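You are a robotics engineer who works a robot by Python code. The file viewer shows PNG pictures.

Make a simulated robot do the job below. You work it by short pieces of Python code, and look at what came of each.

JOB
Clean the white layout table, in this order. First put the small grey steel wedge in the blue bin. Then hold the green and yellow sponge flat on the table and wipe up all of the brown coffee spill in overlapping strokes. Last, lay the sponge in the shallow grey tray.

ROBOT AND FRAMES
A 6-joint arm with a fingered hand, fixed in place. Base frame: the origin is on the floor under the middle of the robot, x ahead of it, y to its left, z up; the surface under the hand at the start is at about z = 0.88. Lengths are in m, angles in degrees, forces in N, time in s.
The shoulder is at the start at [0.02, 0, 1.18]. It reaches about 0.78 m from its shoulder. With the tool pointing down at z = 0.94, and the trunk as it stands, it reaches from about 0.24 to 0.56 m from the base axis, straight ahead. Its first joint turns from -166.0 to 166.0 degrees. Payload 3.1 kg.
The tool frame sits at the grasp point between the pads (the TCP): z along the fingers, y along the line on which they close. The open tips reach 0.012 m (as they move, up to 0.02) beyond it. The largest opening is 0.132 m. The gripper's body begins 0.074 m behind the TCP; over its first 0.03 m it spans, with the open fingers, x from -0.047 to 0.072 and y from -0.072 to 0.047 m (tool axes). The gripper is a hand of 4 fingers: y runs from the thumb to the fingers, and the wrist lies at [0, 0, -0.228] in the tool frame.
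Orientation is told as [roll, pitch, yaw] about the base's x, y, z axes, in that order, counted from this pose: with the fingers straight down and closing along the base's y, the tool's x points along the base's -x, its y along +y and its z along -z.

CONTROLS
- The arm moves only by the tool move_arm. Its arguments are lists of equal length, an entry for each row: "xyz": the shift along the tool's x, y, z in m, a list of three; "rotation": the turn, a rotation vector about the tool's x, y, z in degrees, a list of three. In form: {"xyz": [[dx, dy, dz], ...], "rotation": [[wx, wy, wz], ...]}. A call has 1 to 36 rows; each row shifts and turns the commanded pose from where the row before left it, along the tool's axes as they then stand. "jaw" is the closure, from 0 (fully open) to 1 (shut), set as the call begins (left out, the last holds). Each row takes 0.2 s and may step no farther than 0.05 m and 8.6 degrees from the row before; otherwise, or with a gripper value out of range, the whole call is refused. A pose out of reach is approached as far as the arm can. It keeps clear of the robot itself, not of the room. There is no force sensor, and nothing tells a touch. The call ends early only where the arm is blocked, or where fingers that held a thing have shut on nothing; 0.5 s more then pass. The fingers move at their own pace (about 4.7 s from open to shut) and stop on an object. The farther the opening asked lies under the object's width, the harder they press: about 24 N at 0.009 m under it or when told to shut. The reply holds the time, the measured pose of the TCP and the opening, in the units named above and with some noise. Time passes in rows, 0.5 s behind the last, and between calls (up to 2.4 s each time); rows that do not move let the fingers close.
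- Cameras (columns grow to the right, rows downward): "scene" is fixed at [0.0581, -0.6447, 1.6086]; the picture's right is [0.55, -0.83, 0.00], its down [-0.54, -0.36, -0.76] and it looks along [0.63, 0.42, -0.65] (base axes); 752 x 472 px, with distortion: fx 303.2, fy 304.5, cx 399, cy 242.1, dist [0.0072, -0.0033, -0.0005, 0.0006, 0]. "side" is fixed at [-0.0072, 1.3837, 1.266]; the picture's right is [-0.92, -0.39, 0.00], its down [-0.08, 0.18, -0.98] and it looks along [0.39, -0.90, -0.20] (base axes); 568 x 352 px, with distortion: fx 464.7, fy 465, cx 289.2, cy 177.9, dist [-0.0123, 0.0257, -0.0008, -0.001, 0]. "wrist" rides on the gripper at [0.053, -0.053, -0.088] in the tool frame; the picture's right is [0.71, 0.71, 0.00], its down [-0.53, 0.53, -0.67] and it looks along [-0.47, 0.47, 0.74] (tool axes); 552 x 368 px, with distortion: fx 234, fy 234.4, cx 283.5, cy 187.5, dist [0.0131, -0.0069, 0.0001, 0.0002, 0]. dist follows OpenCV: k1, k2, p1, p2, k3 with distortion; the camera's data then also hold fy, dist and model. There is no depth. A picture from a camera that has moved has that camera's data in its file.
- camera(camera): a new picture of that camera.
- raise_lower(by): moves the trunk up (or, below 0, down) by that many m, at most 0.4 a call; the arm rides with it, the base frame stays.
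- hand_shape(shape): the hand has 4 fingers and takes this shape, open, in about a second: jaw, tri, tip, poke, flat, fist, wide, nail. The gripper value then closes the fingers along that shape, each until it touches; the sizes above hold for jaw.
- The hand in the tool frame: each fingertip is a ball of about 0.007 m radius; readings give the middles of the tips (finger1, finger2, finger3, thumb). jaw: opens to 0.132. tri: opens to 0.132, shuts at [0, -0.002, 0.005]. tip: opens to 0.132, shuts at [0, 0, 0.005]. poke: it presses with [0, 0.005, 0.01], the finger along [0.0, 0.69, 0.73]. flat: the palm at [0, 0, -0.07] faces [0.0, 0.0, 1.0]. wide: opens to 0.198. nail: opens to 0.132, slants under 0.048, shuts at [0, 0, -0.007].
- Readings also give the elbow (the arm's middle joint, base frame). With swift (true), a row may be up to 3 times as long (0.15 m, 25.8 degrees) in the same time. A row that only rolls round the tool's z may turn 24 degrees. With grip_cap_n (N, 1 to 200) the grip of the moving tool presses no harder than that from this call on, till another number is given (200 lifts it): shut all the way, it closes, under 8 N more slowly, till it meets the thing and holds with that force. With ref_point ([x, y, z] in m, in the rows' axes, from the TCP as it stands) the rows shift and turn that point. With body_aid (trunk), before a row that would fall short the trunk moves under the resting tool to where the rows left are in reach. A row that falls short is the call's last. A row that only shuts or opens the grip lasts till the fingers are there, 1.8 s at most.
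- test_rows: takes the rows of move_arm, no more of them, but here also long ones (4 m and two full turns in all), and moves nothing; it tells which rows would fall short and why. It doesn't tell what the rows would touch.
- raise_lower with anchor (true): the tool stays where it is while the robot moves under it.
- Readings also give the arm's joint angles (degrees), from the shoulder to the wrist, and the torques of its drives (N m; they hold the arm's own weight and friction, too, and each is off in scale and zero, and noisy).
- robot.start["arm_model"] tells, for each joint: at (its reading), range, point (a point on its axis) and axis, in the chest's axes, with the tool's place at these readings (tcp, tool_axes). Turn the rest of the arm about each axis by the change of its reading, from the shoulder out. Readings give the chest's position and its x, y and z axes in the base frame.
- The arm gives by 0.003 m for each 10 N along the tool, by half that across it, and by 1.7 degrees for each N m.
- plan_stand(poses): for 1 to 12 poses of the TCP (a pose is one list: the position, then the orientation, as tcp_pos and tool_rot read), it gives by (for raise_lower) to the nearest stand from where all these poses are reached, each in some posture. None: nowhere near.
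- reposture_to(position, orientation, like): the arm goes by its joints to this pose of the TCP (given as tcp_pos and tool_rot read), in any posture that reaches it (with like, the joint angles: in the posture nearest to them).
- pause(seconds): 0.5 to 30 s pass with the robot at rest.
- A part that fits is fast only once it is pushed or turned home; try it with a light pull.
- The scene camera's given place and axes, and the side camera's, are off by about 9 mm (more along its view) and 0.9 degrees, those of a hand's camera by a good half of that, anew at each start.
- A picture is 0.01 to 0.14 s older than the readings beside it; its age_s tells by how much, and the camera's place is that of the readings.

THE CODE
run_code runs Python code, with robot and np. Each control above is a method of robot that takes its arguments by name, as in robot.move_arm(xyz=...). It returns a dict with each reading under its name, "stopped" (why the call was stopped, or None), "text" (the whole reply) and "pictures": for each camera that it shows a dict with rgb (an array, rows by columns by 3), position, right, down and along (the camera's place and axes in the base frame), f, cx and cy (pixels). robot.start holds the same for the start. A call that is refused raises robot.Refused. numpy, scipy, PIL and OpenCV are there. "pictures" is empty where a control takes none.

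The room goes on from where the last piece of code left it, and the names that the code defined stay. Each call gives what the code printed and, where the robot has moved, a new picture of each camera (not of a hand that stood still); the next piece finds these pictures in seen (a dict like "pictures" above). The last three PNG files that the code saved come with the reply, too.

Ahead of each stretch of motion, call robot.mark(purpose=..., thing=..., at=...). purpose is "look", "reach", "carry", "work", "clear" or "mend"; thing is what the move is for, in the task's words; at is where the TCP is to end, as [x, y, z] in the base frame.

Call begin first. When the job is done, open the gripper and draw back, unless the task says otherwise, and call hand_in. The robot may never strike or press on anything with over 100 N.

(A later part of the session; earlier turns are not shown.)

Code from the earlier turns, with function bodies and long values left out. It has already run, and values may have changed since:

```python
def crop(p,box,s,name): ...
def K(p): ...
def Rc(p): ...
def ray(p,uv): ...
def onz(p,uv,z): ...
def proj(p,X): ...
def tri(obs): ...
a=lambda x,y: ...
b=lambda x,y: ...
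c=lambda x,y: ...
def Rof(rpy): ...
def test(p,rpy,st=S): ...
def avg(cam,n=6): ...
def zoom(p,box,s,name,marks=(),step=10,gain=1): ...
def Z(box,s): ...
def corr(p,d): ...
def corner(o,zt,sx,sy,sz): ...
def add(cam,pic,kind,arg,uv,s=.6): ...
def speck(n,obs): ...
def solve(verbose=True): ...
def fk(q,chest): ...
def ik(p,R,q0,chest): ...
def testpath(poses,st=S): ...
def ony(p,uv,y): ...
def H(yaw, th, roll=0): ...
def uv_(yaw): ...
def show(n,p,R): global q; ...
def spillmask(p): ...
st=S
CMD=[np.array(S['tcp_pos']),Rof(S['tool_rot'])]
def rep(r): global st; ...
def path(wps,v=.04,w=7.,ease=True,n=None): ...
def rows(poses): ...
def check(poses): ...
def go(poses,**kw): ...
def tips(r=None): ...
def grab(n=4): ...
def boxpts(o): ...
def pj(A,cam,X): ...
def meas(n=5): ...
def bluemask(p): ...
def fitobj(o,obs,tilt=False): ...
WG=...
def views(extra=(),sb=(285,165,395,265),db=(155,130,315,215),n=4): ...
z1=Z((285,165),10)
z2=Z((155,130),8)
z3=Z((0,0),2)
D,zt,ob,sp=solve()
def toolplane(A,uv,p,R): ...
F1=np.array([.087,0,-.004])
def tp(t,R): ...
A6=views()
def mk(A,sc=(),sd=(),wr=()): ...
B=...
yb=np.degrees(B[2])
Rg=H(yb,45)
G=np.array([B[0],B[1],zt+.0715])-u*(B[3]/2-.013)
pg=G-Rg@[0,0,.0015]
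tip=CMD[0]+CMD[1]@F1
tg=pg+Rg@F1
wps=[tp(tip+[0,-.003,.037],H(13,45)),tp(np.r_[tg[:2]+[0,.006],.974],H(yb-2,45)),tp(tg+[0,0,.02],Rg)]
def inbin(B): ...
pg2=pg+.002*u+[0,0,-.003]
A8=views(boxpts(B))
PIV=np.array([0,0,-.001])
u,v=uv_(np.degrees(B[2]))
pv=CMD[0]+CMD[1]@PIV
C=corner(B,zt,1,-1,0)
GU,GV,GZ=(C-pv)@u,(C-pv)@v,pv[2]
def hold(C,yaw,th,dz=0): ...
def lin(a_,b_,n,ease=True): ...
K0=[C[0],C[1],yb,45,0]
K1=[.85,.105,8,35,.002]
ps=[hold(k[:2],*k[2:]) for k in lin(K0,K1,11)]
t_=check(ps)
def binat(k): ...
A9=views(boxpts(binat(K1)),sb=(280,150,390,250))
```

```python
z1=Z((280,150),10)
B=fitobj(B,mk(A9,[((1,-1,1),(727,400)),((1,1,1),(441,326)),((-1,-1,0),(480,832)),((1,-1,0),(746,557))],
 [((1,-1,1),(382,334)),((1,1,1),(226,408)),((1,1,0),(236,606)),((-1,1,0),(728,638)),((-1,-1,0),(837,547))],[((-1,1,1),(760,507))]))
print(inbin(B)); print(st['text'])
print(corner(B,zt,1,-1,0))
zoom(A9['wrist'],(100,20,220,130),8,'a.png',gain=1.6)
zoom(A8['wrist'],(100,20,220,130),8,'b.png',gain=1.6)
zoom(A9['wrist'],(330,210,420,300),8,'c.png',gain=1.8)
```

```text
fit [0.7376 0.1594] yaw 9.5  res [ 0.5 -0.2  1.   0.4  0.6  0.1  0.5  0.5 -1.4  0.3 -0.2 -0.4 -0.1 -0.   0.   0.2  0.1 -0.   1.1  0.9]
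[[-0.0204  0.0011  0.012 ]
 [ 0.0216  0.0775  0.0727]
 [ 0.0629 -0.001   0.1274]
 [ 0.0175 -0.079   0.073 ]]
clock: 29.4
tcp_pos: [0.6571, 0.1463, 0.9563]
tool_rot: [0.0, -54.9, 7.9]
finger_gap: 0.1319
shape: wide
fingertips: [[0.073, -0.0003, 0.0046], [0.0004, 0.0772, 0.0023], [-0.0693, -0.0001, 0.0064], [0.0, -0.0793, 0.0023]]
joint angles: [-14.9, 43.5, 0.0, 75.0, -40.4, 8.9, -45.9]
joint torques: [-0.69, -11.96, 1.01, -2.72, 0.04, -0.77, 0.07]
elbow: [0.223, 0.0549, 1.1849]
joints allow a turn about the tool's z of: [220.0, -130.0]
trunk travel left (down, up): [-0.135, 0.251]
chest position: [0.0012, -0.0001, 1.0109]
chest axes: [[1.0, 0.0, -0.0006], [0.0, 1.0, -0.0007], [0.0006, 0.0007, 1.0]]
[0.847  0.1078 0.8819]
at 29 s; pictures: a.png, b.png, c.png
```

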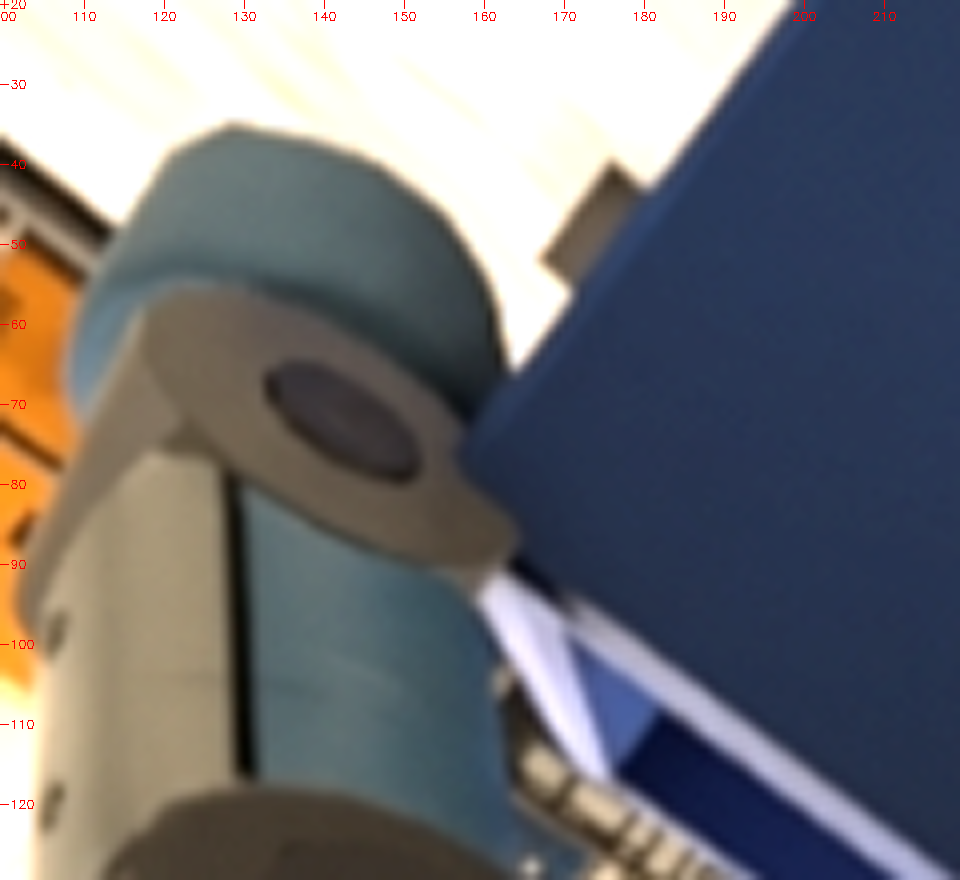

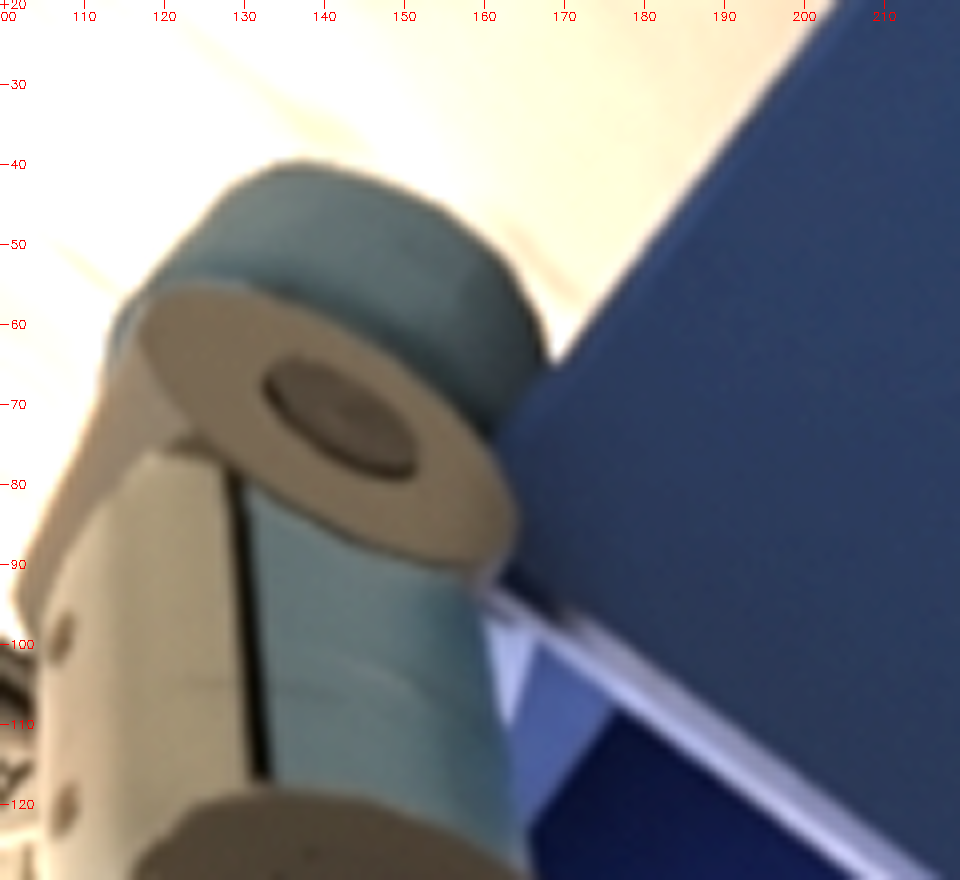

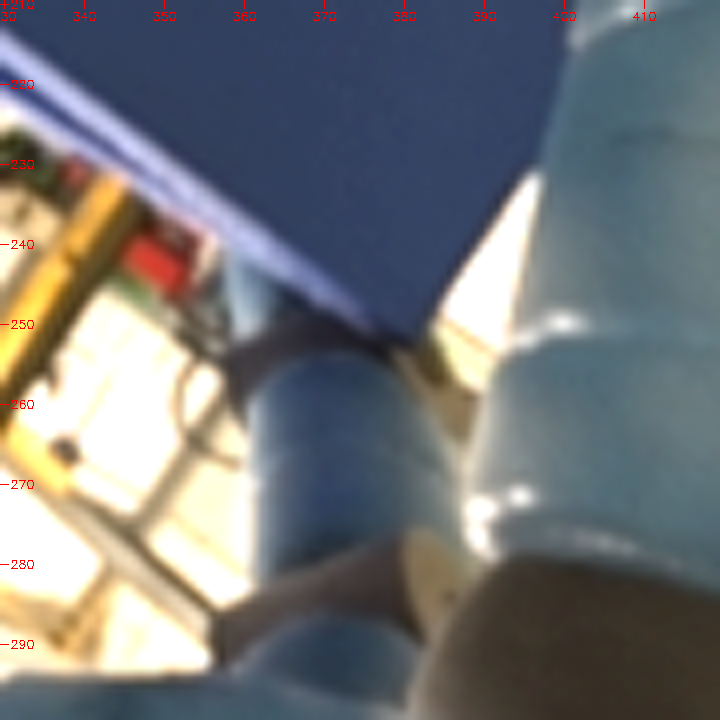

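```python
yb=np.degrees(B[2]); u,v=uv_(yb); Rg=H(yb,35)
G=np.array([B[0],B[1],zt+.0712])-u*(B[3]/2-.012); pg=G-Rg@[0,0,.0025]; print(pg-CMD[0])
robot.mark(purpose='mend',thing='blue bin',at=pg.tolist())
go([tuple(CMD)]+path([(pg,Rg)],n=2),jaw=.262); print(inbin(B))
go([(pg,Rg)]*3,jaw=.37,grip_cap_n=7.5); print(inbin(B))
A10=views(boxpts(B),sb=(280,150,390,250))
```

```text
[-0.0081 -0.0028  0.0009]
t 31.2 stop None tcp [0.6504, 0.1448, 0.9554] err [0.001  0.0001 0.0008] [-0.1  0.3 -0.3] gap 0.1467 
  q [-14.3, 41.6, 0.0, 78.2, -36.9, 6.8, -50.3] tq [0.64, -15.03, 1.05, -3.98, -0.02, -0.82, -0.09] chest [0.0026, 0.001, 1.0098] 
  tips [[0.0799, 0.0, 0.0011], [-0.0005, 0.0795, 0.0009], [-0.0797, 0.0002, 0.0008], [-0.0003, -0.08, 0.0013]]
[[-0.0343  0.0002  0.0076]
 [ 0.0124  0.0795  0.0733]
 [ 0.0577 -0.      0.138 ]
 [ 0.0117 -0.08    0.073 ]]
t 32.9 stop None tcp [0.65, 0.1453, 0.9558] err [0.0006 0.0006 0.0012] [-0.2  0.3 -0.1] gap 0.1267 
  q [-14.4, 41.6, 0.0, 78.1, -36.8, 7.0, -50.5] tq [1.28, -13.61, 1.05, -3.03, 0.07, -0.42, -0.05] chest [0.0022, 0.0011, 1.0098] 
  tips [[0.0634, 0.0, 0.0076], [0.0002, 0.0737, 0.004], [-0.0621, -0.0001, 0.0077], [-0.0003, -0.08, 0.0013]]
[[-0.0198  0.0004  0.0177]
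 [ 0.0139  0.0742  0.0712]
 [ 0.0528  0.0005  0.1201]
 [ 0.0117 -0.0795  0.0736]]
at 33 s; pictures: scene, wrist, side, a.png, b.png, c.png
```

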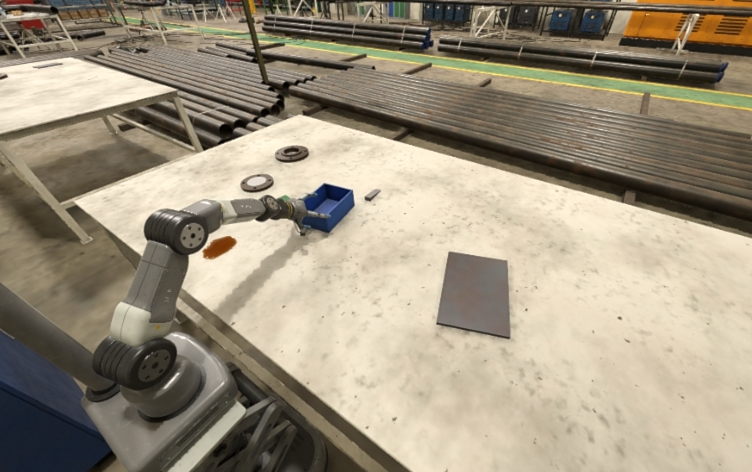

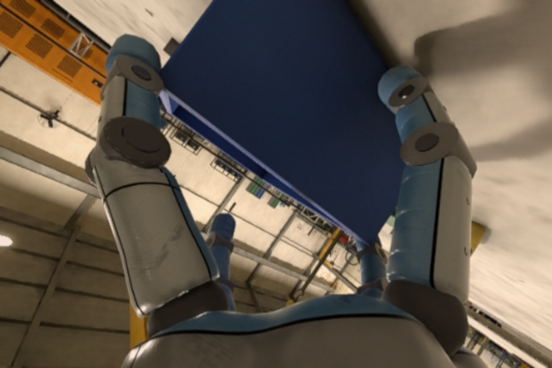

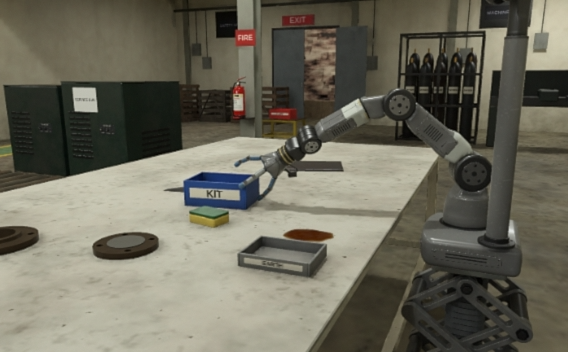

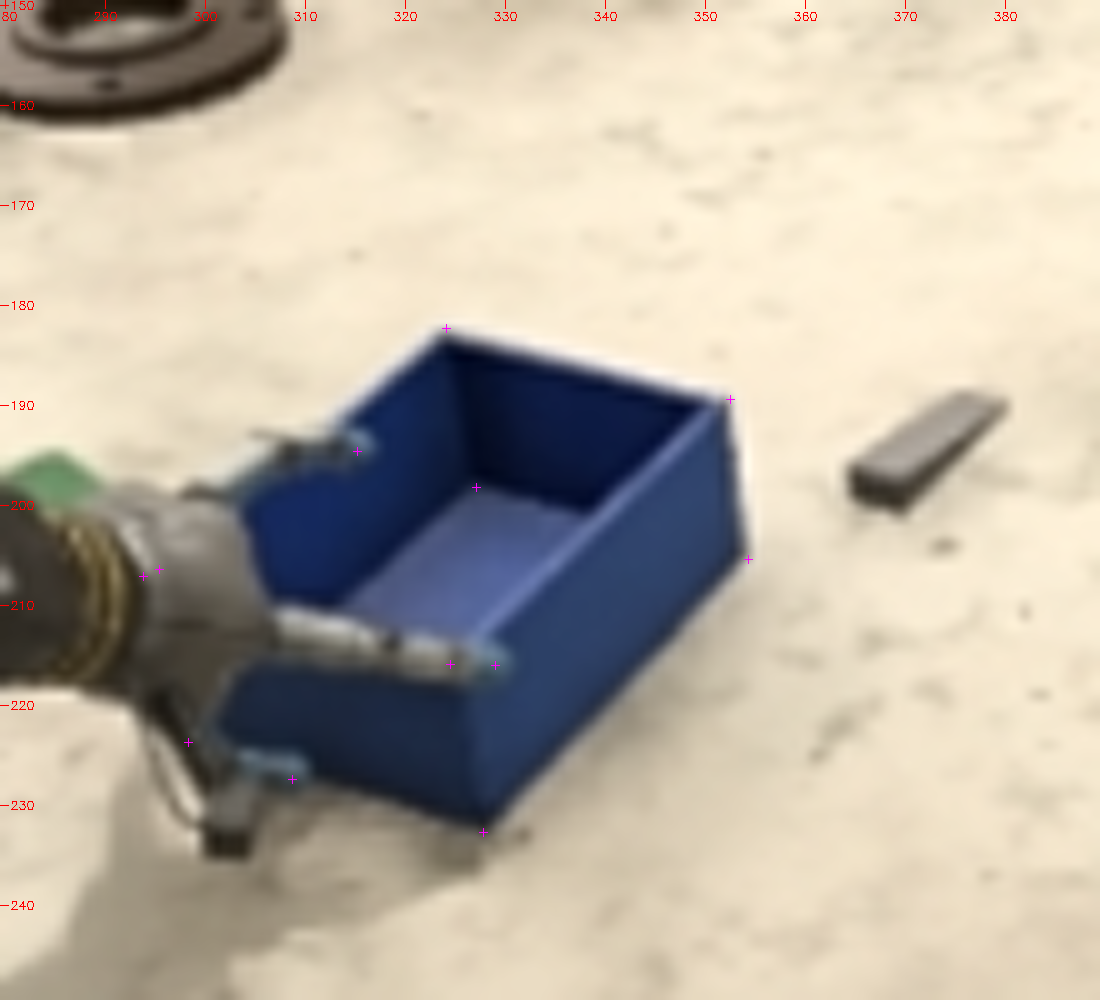

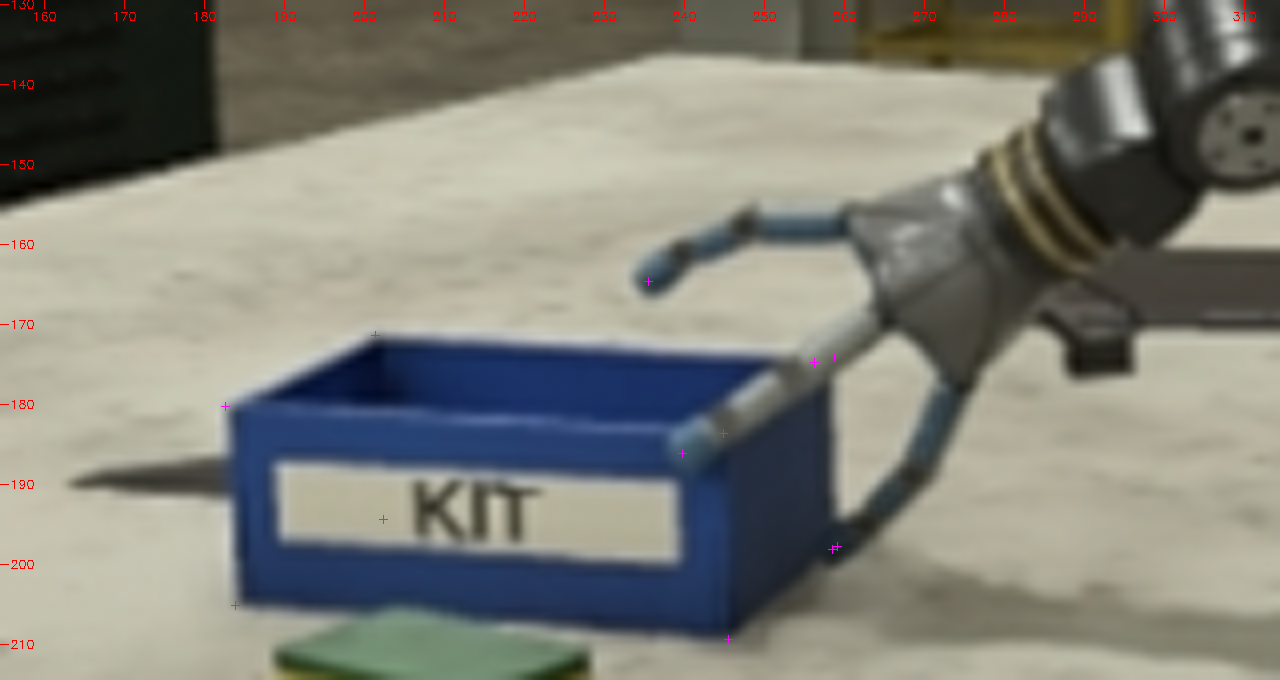

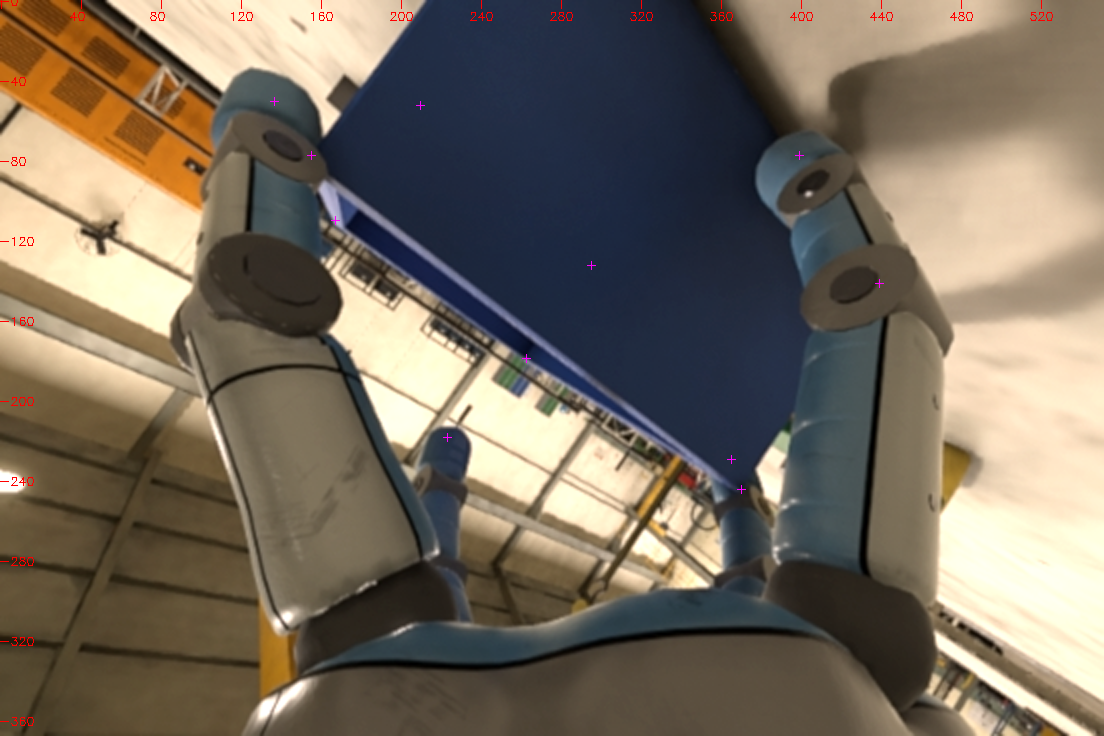

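```python
PIV=np.array([0,0,-.008])
u,v=uv_(yb); pv=CMD[0]+CMD[1]@PIV; C=corner(B,zt,1,-1,0)-.001*v-.001*u
GU,GV,GZ=(C-pv)@u,(C-pv)@v,pv[2]; print(GU,GV,GZ,C)
SHD=np.array(st['chest position'])+[.0194,-.002,.0007]
uw,vw=uv_(9.1); COM=np.array([WG[0],WG[1],0])-uw*WG[3]/6
def wd(pose): return np.linalg.norm(pose[0]-.228*pose[1][:,2]-SHD)
from scipy.optimize import brentq
m=brentq(lambda m:wd(hold(COM+m*uw+.020*vw,8.5,23,.001))-.546,-.05,.08); print('margin',m)
C1=COM+m*uw+.020*vw
K0=[C[0],C[1],yb,35,0]; K1=[C1[0],C1[1],8.5,23,.001]
ts=[.04,.13,.25,.38,.51,.63,.74,.83,.90,.95,.985,1]
ks=[np.array(K0)+(np.array(K1)-K0)*np.array([t,t,t,t**1.5,t]) for t in ts]
ps=[hold(k[:2],*k[2:]) for k in ks]
ch=np.array(st['chest position']); q=np.array(st['joint angles'])
for p_ in ps: show('',*p_)
t_=check(ps); print(len(ps),t_)
robot.mark(purpose='reach',thing='small grey steel wedge',at=ps[-1][0].tolist())
if t_.startswith('every'): go(ps,jaw=.355)
A11=views(boxpts(binat(K1)),sb=(290,150,400,250),db=(135,130,295,215))
```

```text
0.19440109646503445 -0.06985000000000002 0.9591576069968551 [0.8462 0.1066 0.8819]
margin 0.01756698171984756
 [0.6538 0.1451 0.9546] d 0.468 [-14.  43.   0.  77. -38.   7. -49.] 0.0
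 [0.6637 0.146  0.9548] d 0.477 [-14.  45.   0.  74. -34.   8. -54.] 0.0
 [0.6768 0.1472 0.955 ] d 0.487 [-14.  48.   0.  69. -30.   8. -57.] 0.0
 [0.6911 0.1486 0.9553] d 0.498 [-14.  51.   0.  64. -28.   9. -59.] 0.0
 [0.7055 0.1499 0.9556] d 0.508 [-14.  54.   0.  58. -27.   9. -61.] 0.0
 [0.7187 0.1512 0.9559] d 0.518 [-14.  58.   0.  53. -27.  10. -62.] 0.0
 [0.7308 0.1523 0.9562] d 0.526 [-14.  61.   0.  47. -25.  10. -63.] 0.0
 [0.7407 0.1533 0.9565] d 0.533 [-13.  64.   0.  42. -24.  11. -64.] 0.0
 [0.7485 0.154  0.9567] d 0.538 [-13.  67.   0.  37. -22.  12. -66.] 0.0
 [0.754  0.1545 0.9569] d 0.542 [-13.  70.   0.  32. -21.  13. -68.] 0.0
 [0.7578 0.1549 0.957 ] d 0.545 [-13.  72.   0.  28. -19.  14. -70.] 0.0
 [0.7595 0.155  0.957 ] d 0.546 [-13.  73.   0.  26. -18.  14. -71.] 0.0
12 every row is in reach
t 35.8 stop None tcp [0.7554, 0.1563, 0.9604] err [-0.0041  0.0013  0.0034] [-0.3  1.1  0.1] gap 0.1309 
  q [-13.2, 72.2, 0.0, 26.7, -15.8, 15.9, -73.0] tq [1.24, -13.12, 1.04, -2.89, -0.17, -0.56, 0.07] chest [0.0006, 0.0019, 1.0107] 
  tips [[0.0662, -0.001, 0.0066], [0.0007, 0.0757, 0.0034], [-0.0569, -0.0001, 0.009], [-0.0002, -0.0745, 0.0047]]
at 36 s; pictures: scene, wrist, side, a.png, b.png, c.png
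```

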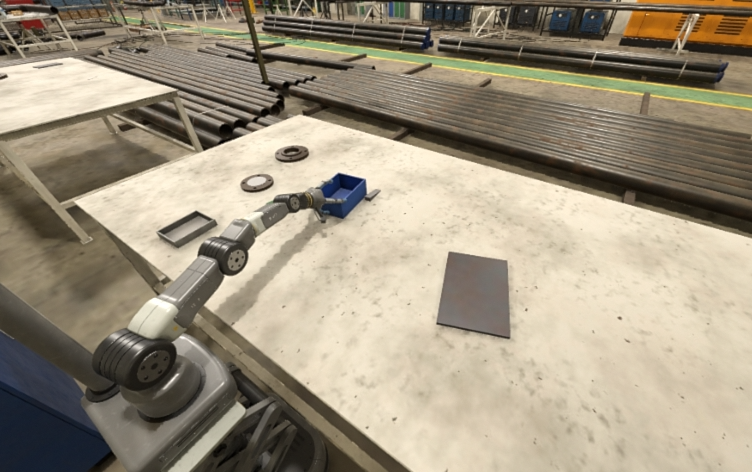

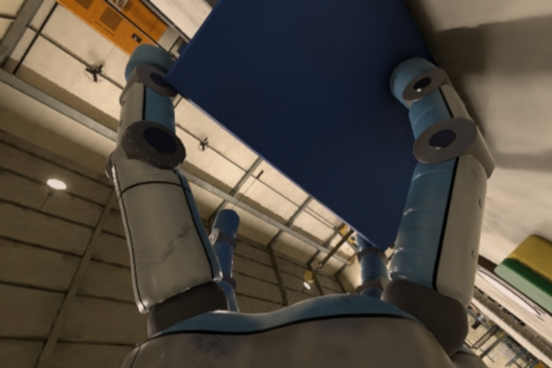

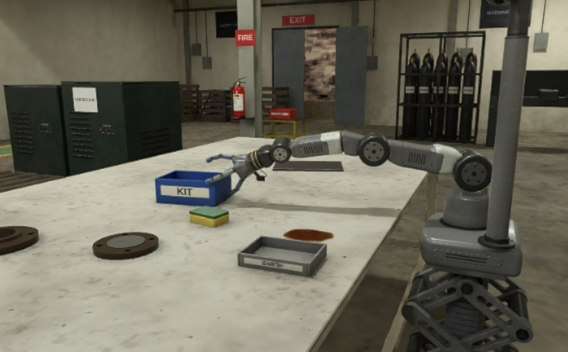

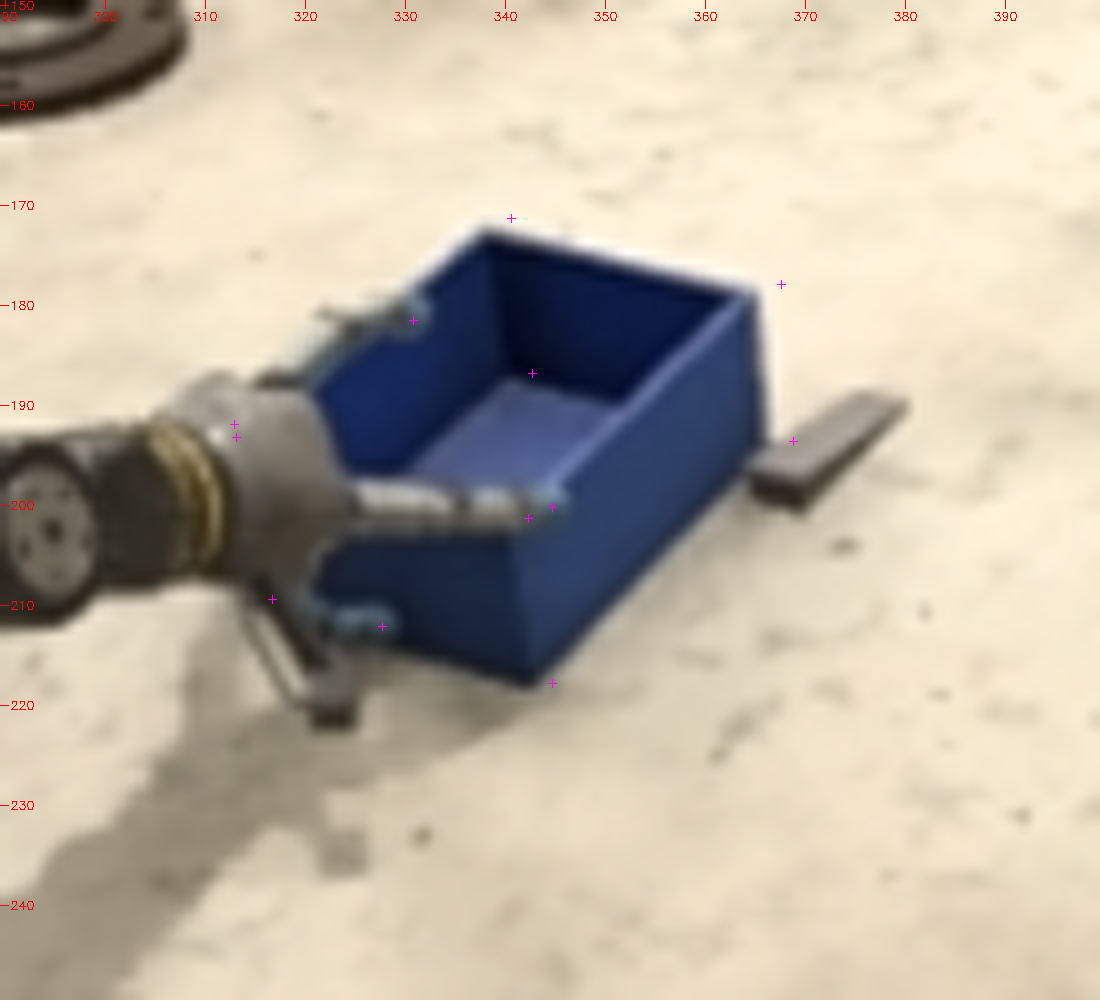

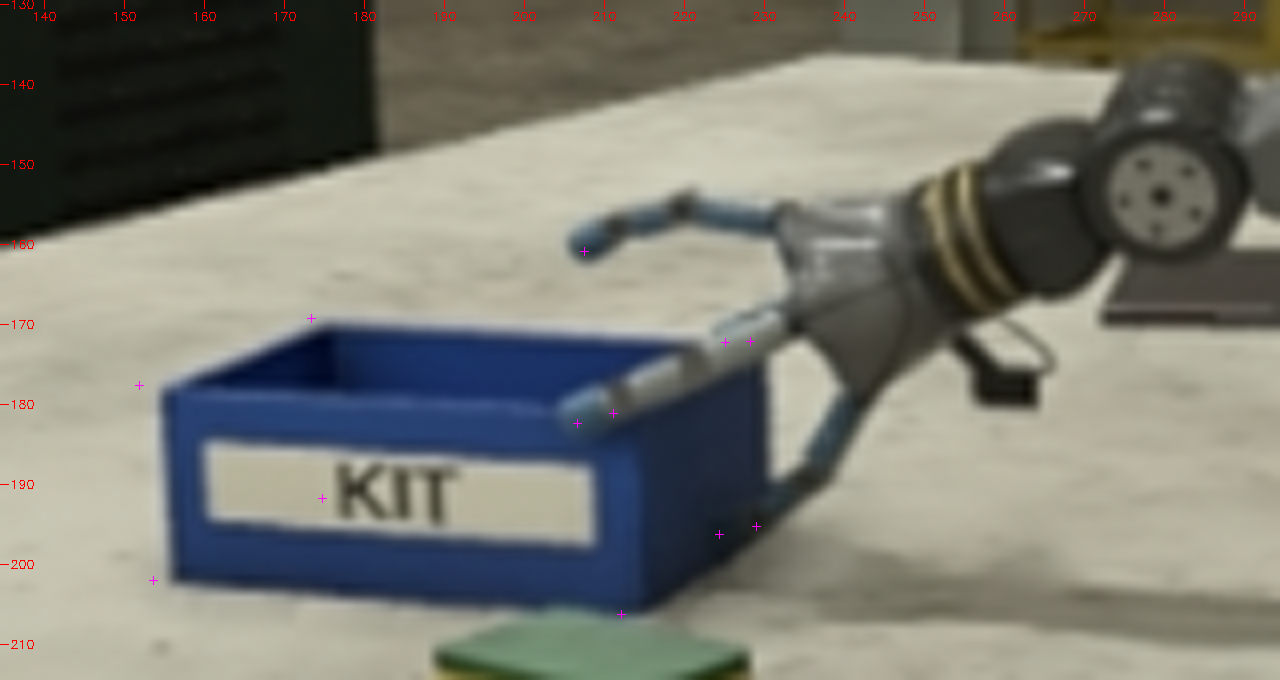

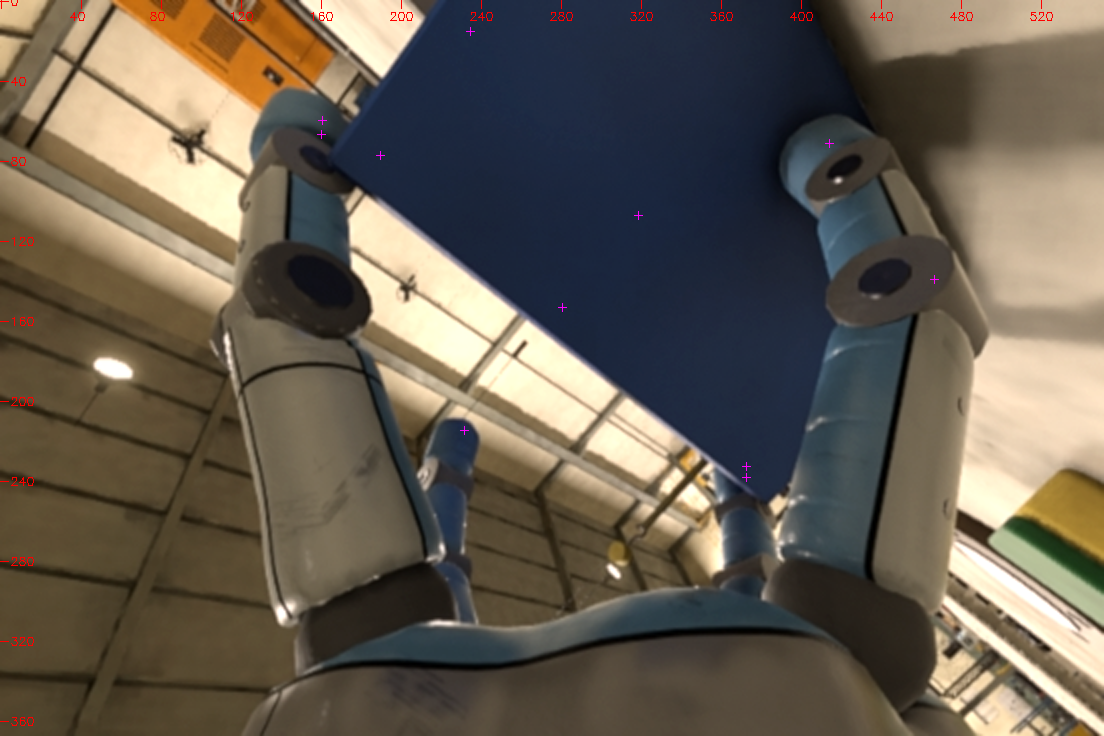

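```python
z1=Z((290,150),10);z2=Z((135,130),8)
o11=mk(A11,[((1,-1,1),(759,291)),((1,1,1),(483,224)),((-1,-1,0),(532,692)),((1,-1,0),(769,443))],
 [((1,-1,1),(329,322)),((1,1,1),(160,391)),((1,1,0),(171,582)),((-1,1,0),(642,615))],[((-1,1,1),(769,505))])
B=fitobj(B,o11); fitobj(B,o11,True)
print(inbin(B)); C=corner(B,zt,1,-1,0); print((C-COM)@uw,(C-COM)@vw)
print(wd((np.array(st['tcp_pos']),Rof(st['tool_rot']))))
```

```text
fit [0.8358 0.1698] yaw 9.1  res [ 0.2  0.1  0.8  0.5  0.2  0.3  0.6  0.9 -0.7  0.  -0.5 -0.2 -0.1  0.8  0.5  0.8  1.6 -0.4]
fit [0.8357 0.1701] yaw 9.2 (np.float64(0.0009), array([0.081 , 0.3949])) res [ 0.2 -0.   0.7  0.1  0.1  0.1  0.5  0.8 -0.8 -0.1 -0.5 -0.9 -0.2  0.3  0.5 -0.   0.5  0.5]
[[-0.0031 -0.0016  0.0153]
 [ 0.0213  0.075   0.0762]
 [ 0.0493 -0.0008  0.1267]
 [ 0.0217 -0.0752  0.0769]]
0.00834240566591192 0.025486837664513467
0.544568348068531
at 36 s; pictures: none, as the robot has not moved
```

```python
yb=np.degrees(B[2]); u,v=uv_(yb); Rg=H(yb,29)
G=np.array([B[0],B[1],zt+.0690])-u*(B[3]/2-.0115); pg=G-Rg@[0,0,.0035]; print(pg-CMD[0],wd((pg,Rg)))
robot.mark(purpose='mend',thing='blue bin',at=pg.tolist())
go([tuple(CMD)]*2+path([(pg,Rg)],n=2),jaw=.275); print(inbin(B))
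go([(pg,Rg)]*3,jaw=.36,grip_cap_n=7.5); print(inbin(B))
A12=views(boxpts(B),sb=(290,150,400,250),db=(135,130,295,215))
```

```text
[-0.0135  0.0004 -0.0044] 0.5445767035907232
t 38.1 stop None tcp [0.747, 0.1565, 0.9578] err [0.001  0.0011 0.0052] [ 0.  -0.1 -0. ] gap 0.1422 
  q [-13.2, 70.2, 0.0, 28.0, -10.2, 21.0, -78.4] tq [-0.2, -14.03, 1.11, -2.54, 0.26, 0.39, -0.04] chest [0.0012, 0.0001, 1.0092] 
  tips [[0.0764, 0.0001, 0.0021], [-0.0007, 0.077, 0.0018], [-0.0783, -0.0006, 0.0022], [0.0005, -0.0791, 0.0013]]
[[-0.0255  0.001   0.008 ]
 [ 0.0115  0.0779  0.0756]
 [ 0.0494  0.0003  0.1434]
 [ 0.0105 -0.0782  0.0748]]
t 40.0 stop None tcp [0.746, 0.1565, 0.9541] err [0.     0.0011 0.0015] [-0.  -0.  -0.3] gap 0.1298 
  q [-13.2, 69.8, 0.0, 29.0, -11.1, 20.5, -77.4] tq [0.01, -18.13, 1.08, -4.36, -0.15, -1.25, -0.02] chest [0.0013, 0.0003, 1.0092] 
  tips [[0.0549, 0.0002, 0.0087], [0.0001, 0.0755, 0.0038], [-0.058, 0.0006, 0.0102], [-0.0003, -0.0782, 0.0026]]
[[-0.0104  0.0013  0.0199]
 [ 0.0123  0.0765  0.0702]
 [ 0.0457  0.0015  0.1179]
 [ 0.0107 -0.0771  0.0712]]
at 40 s; pictures: scene, wrist, side, a.png, b.png, c.png
```

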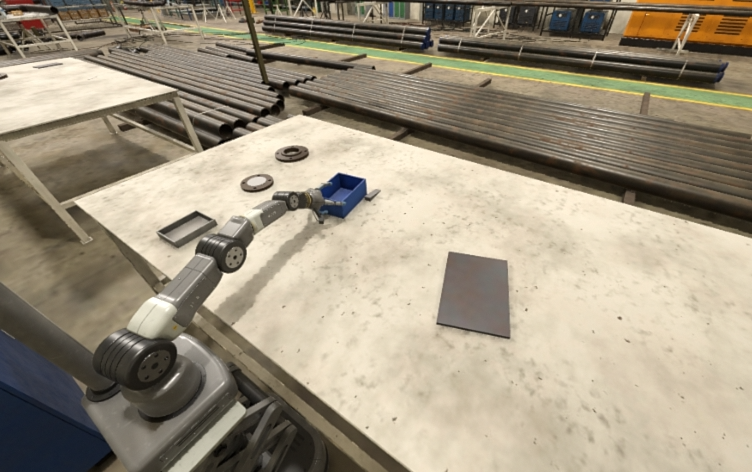

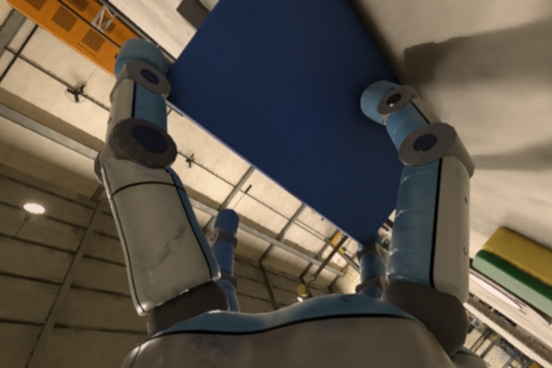

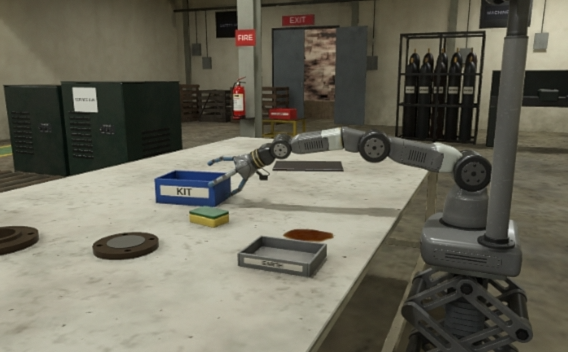

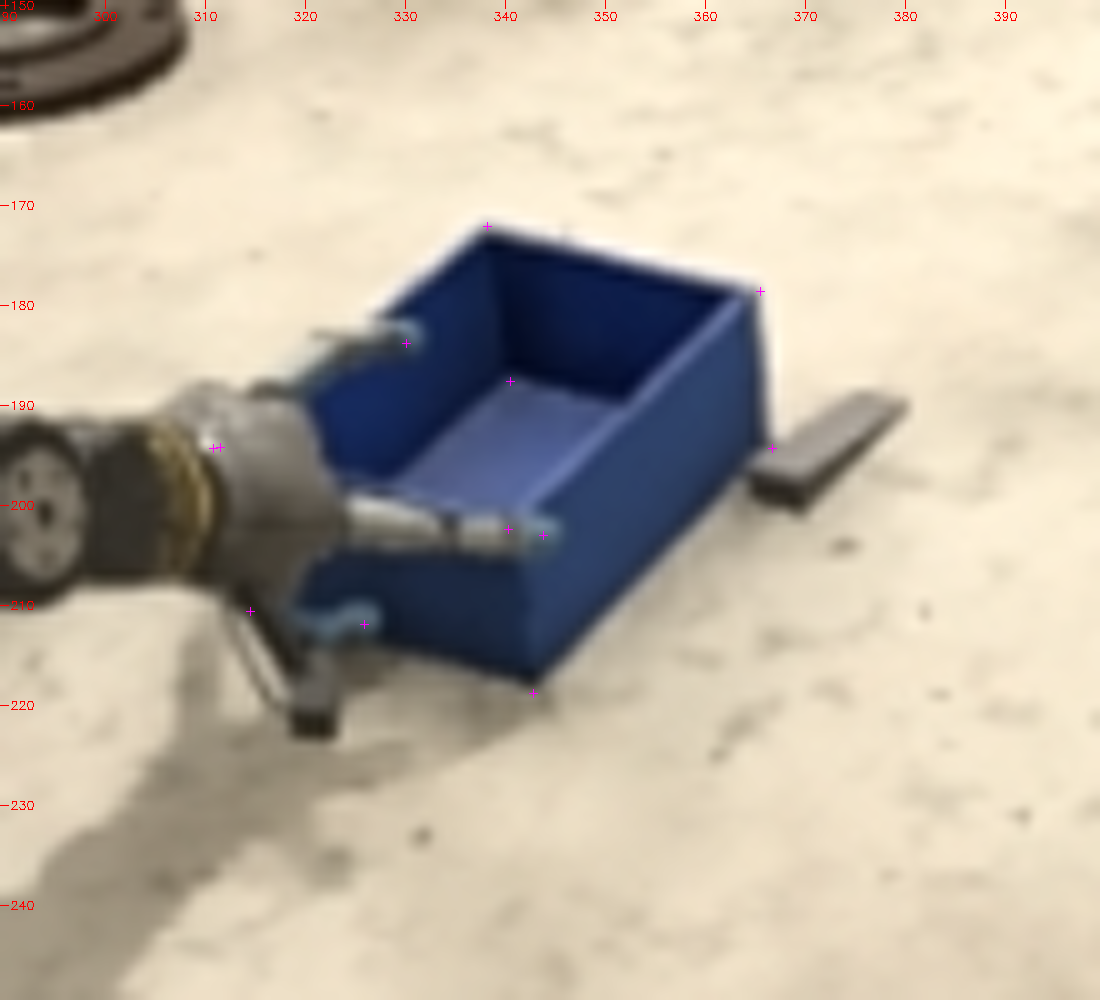

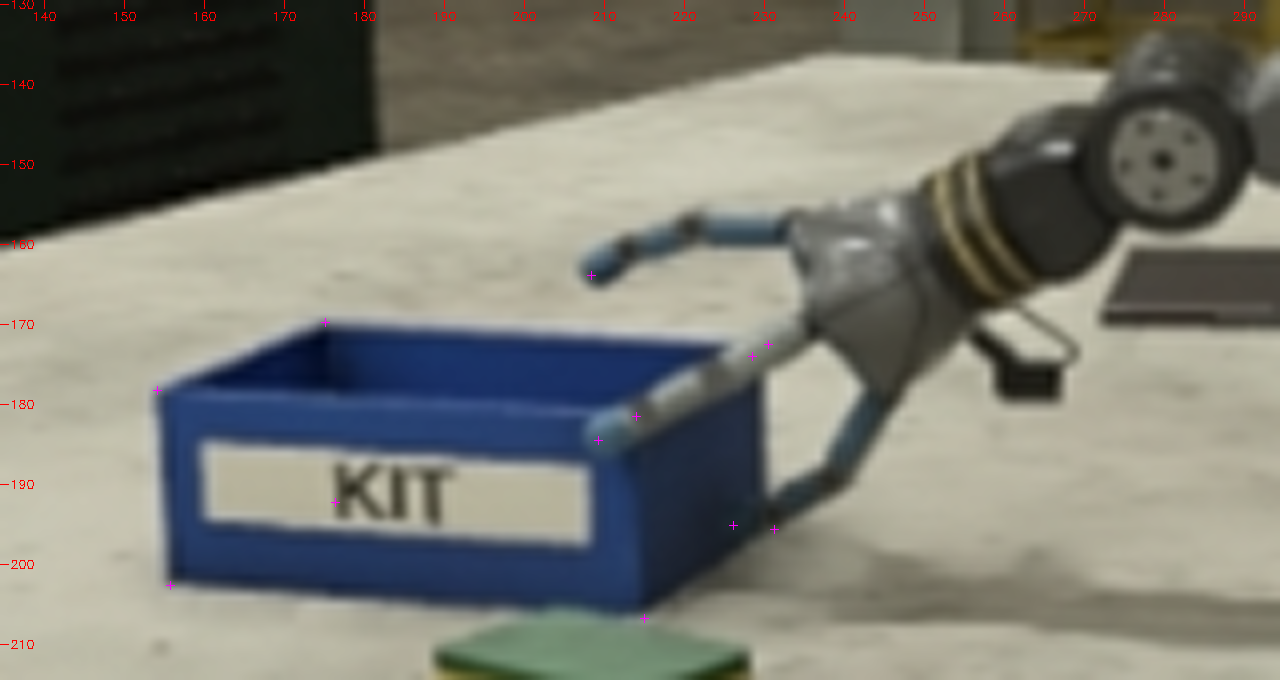

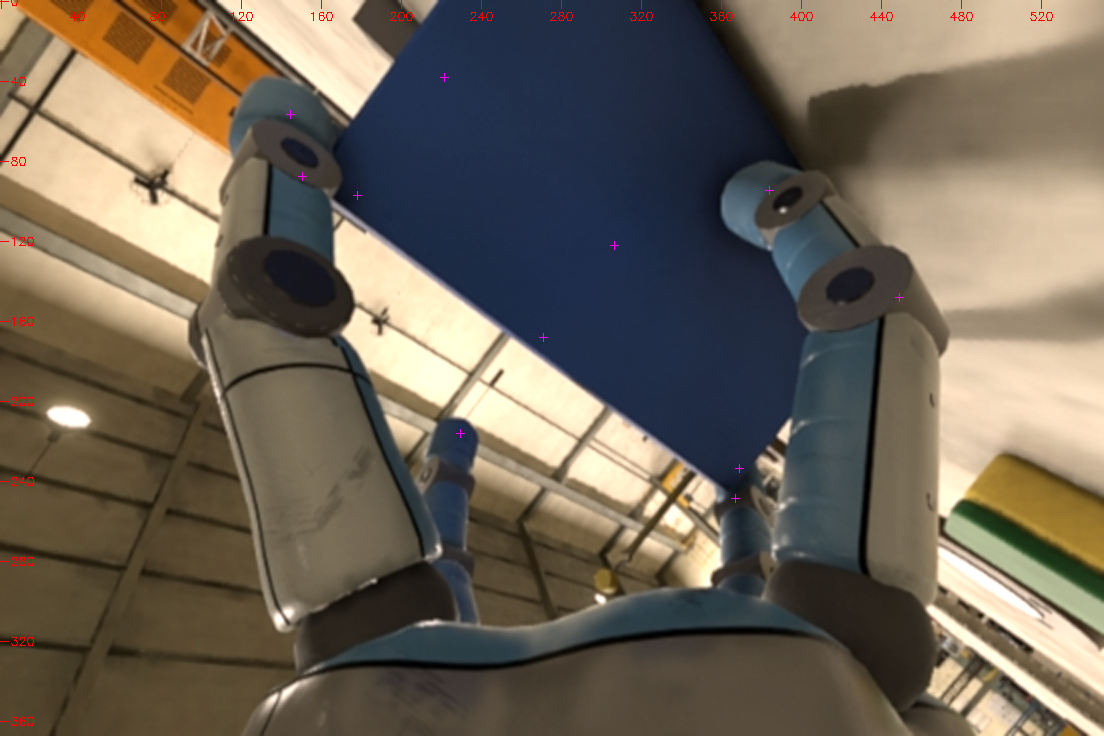

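```python
PIV=np.array([0,0,-.003])
u,v=uv_(yb); pv=CMD[0]+CMD[1]@PIV; C=corner(B,zt,1,-1,0)+.0005*u
GU,GV,GZ=(C-pv)@u,(C-pv)@v,pv[2]; print(GU,GV,GZ,C)
SHD=np.array(st['chest position'])+[.0194,-.002,.0007]
m=brentq(lambda m:wd(hold(COM+m*uw+.013*vw,7.5,23.5,.001))-.5475,-.05,.08); print('margin',m)
C1=COM+m*uw+.013*vw
K0=[C[0],C[1],yb,29,0]; K1=[C1[0],C1[1],7.5,23.5,.001]
ps=[hold(k[:2],*k[2:]) for k in lin(K0,K1,5)]
t_=check(ps); print(len(ps),t_)
robot.mark(purpose='reach',thing='small grey steel wedge',at=ps[-1][0].tolist())
if t_.startswith('every'): go(ps)
def wpts(w): return [corner(w,zt,*k) for k in[(1,1,0),(1,-1,0),(-1,1,0),(-1,-1,0),(-1,1,1),(-1,-1,1)]]
A13=views(boxpts(binat(K1))+wpts(WG),sb=(290,150,400,250),db=(135,130,295,215))
```

```text
0.19348502809640608 -0.06884999999999998 0.9540863169467703 [0.9453 0.1176 0.8819]
margin 0.019717934265464303
5 every row is in reach
t 41.5 stop None tcp [0.7613, 0.1508, 0.9543] err [0.0014 0.0004 0.0004] [0.1 0.1 0.1] gap 0.1284 
  q [-13.0, 74.0, 0.0, 24.6, -18.7, 15.8, -69.7] tq [1.0, -18.0, 1.1, -3.71, -0.14, -0.96, 0.14] chest [0.0013, 0.0004, 1.0092] 
  tips [[0.0527, -0.0001, 0.0082], [0.0001, 0.0755, 0.0038], [-0.0566, -0.0003, 0.0099], [-0.0006, -0.0764, 0.0032]]
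at 42 s; pictures: scene, wrist, side, a.png, b.png, c.png
```

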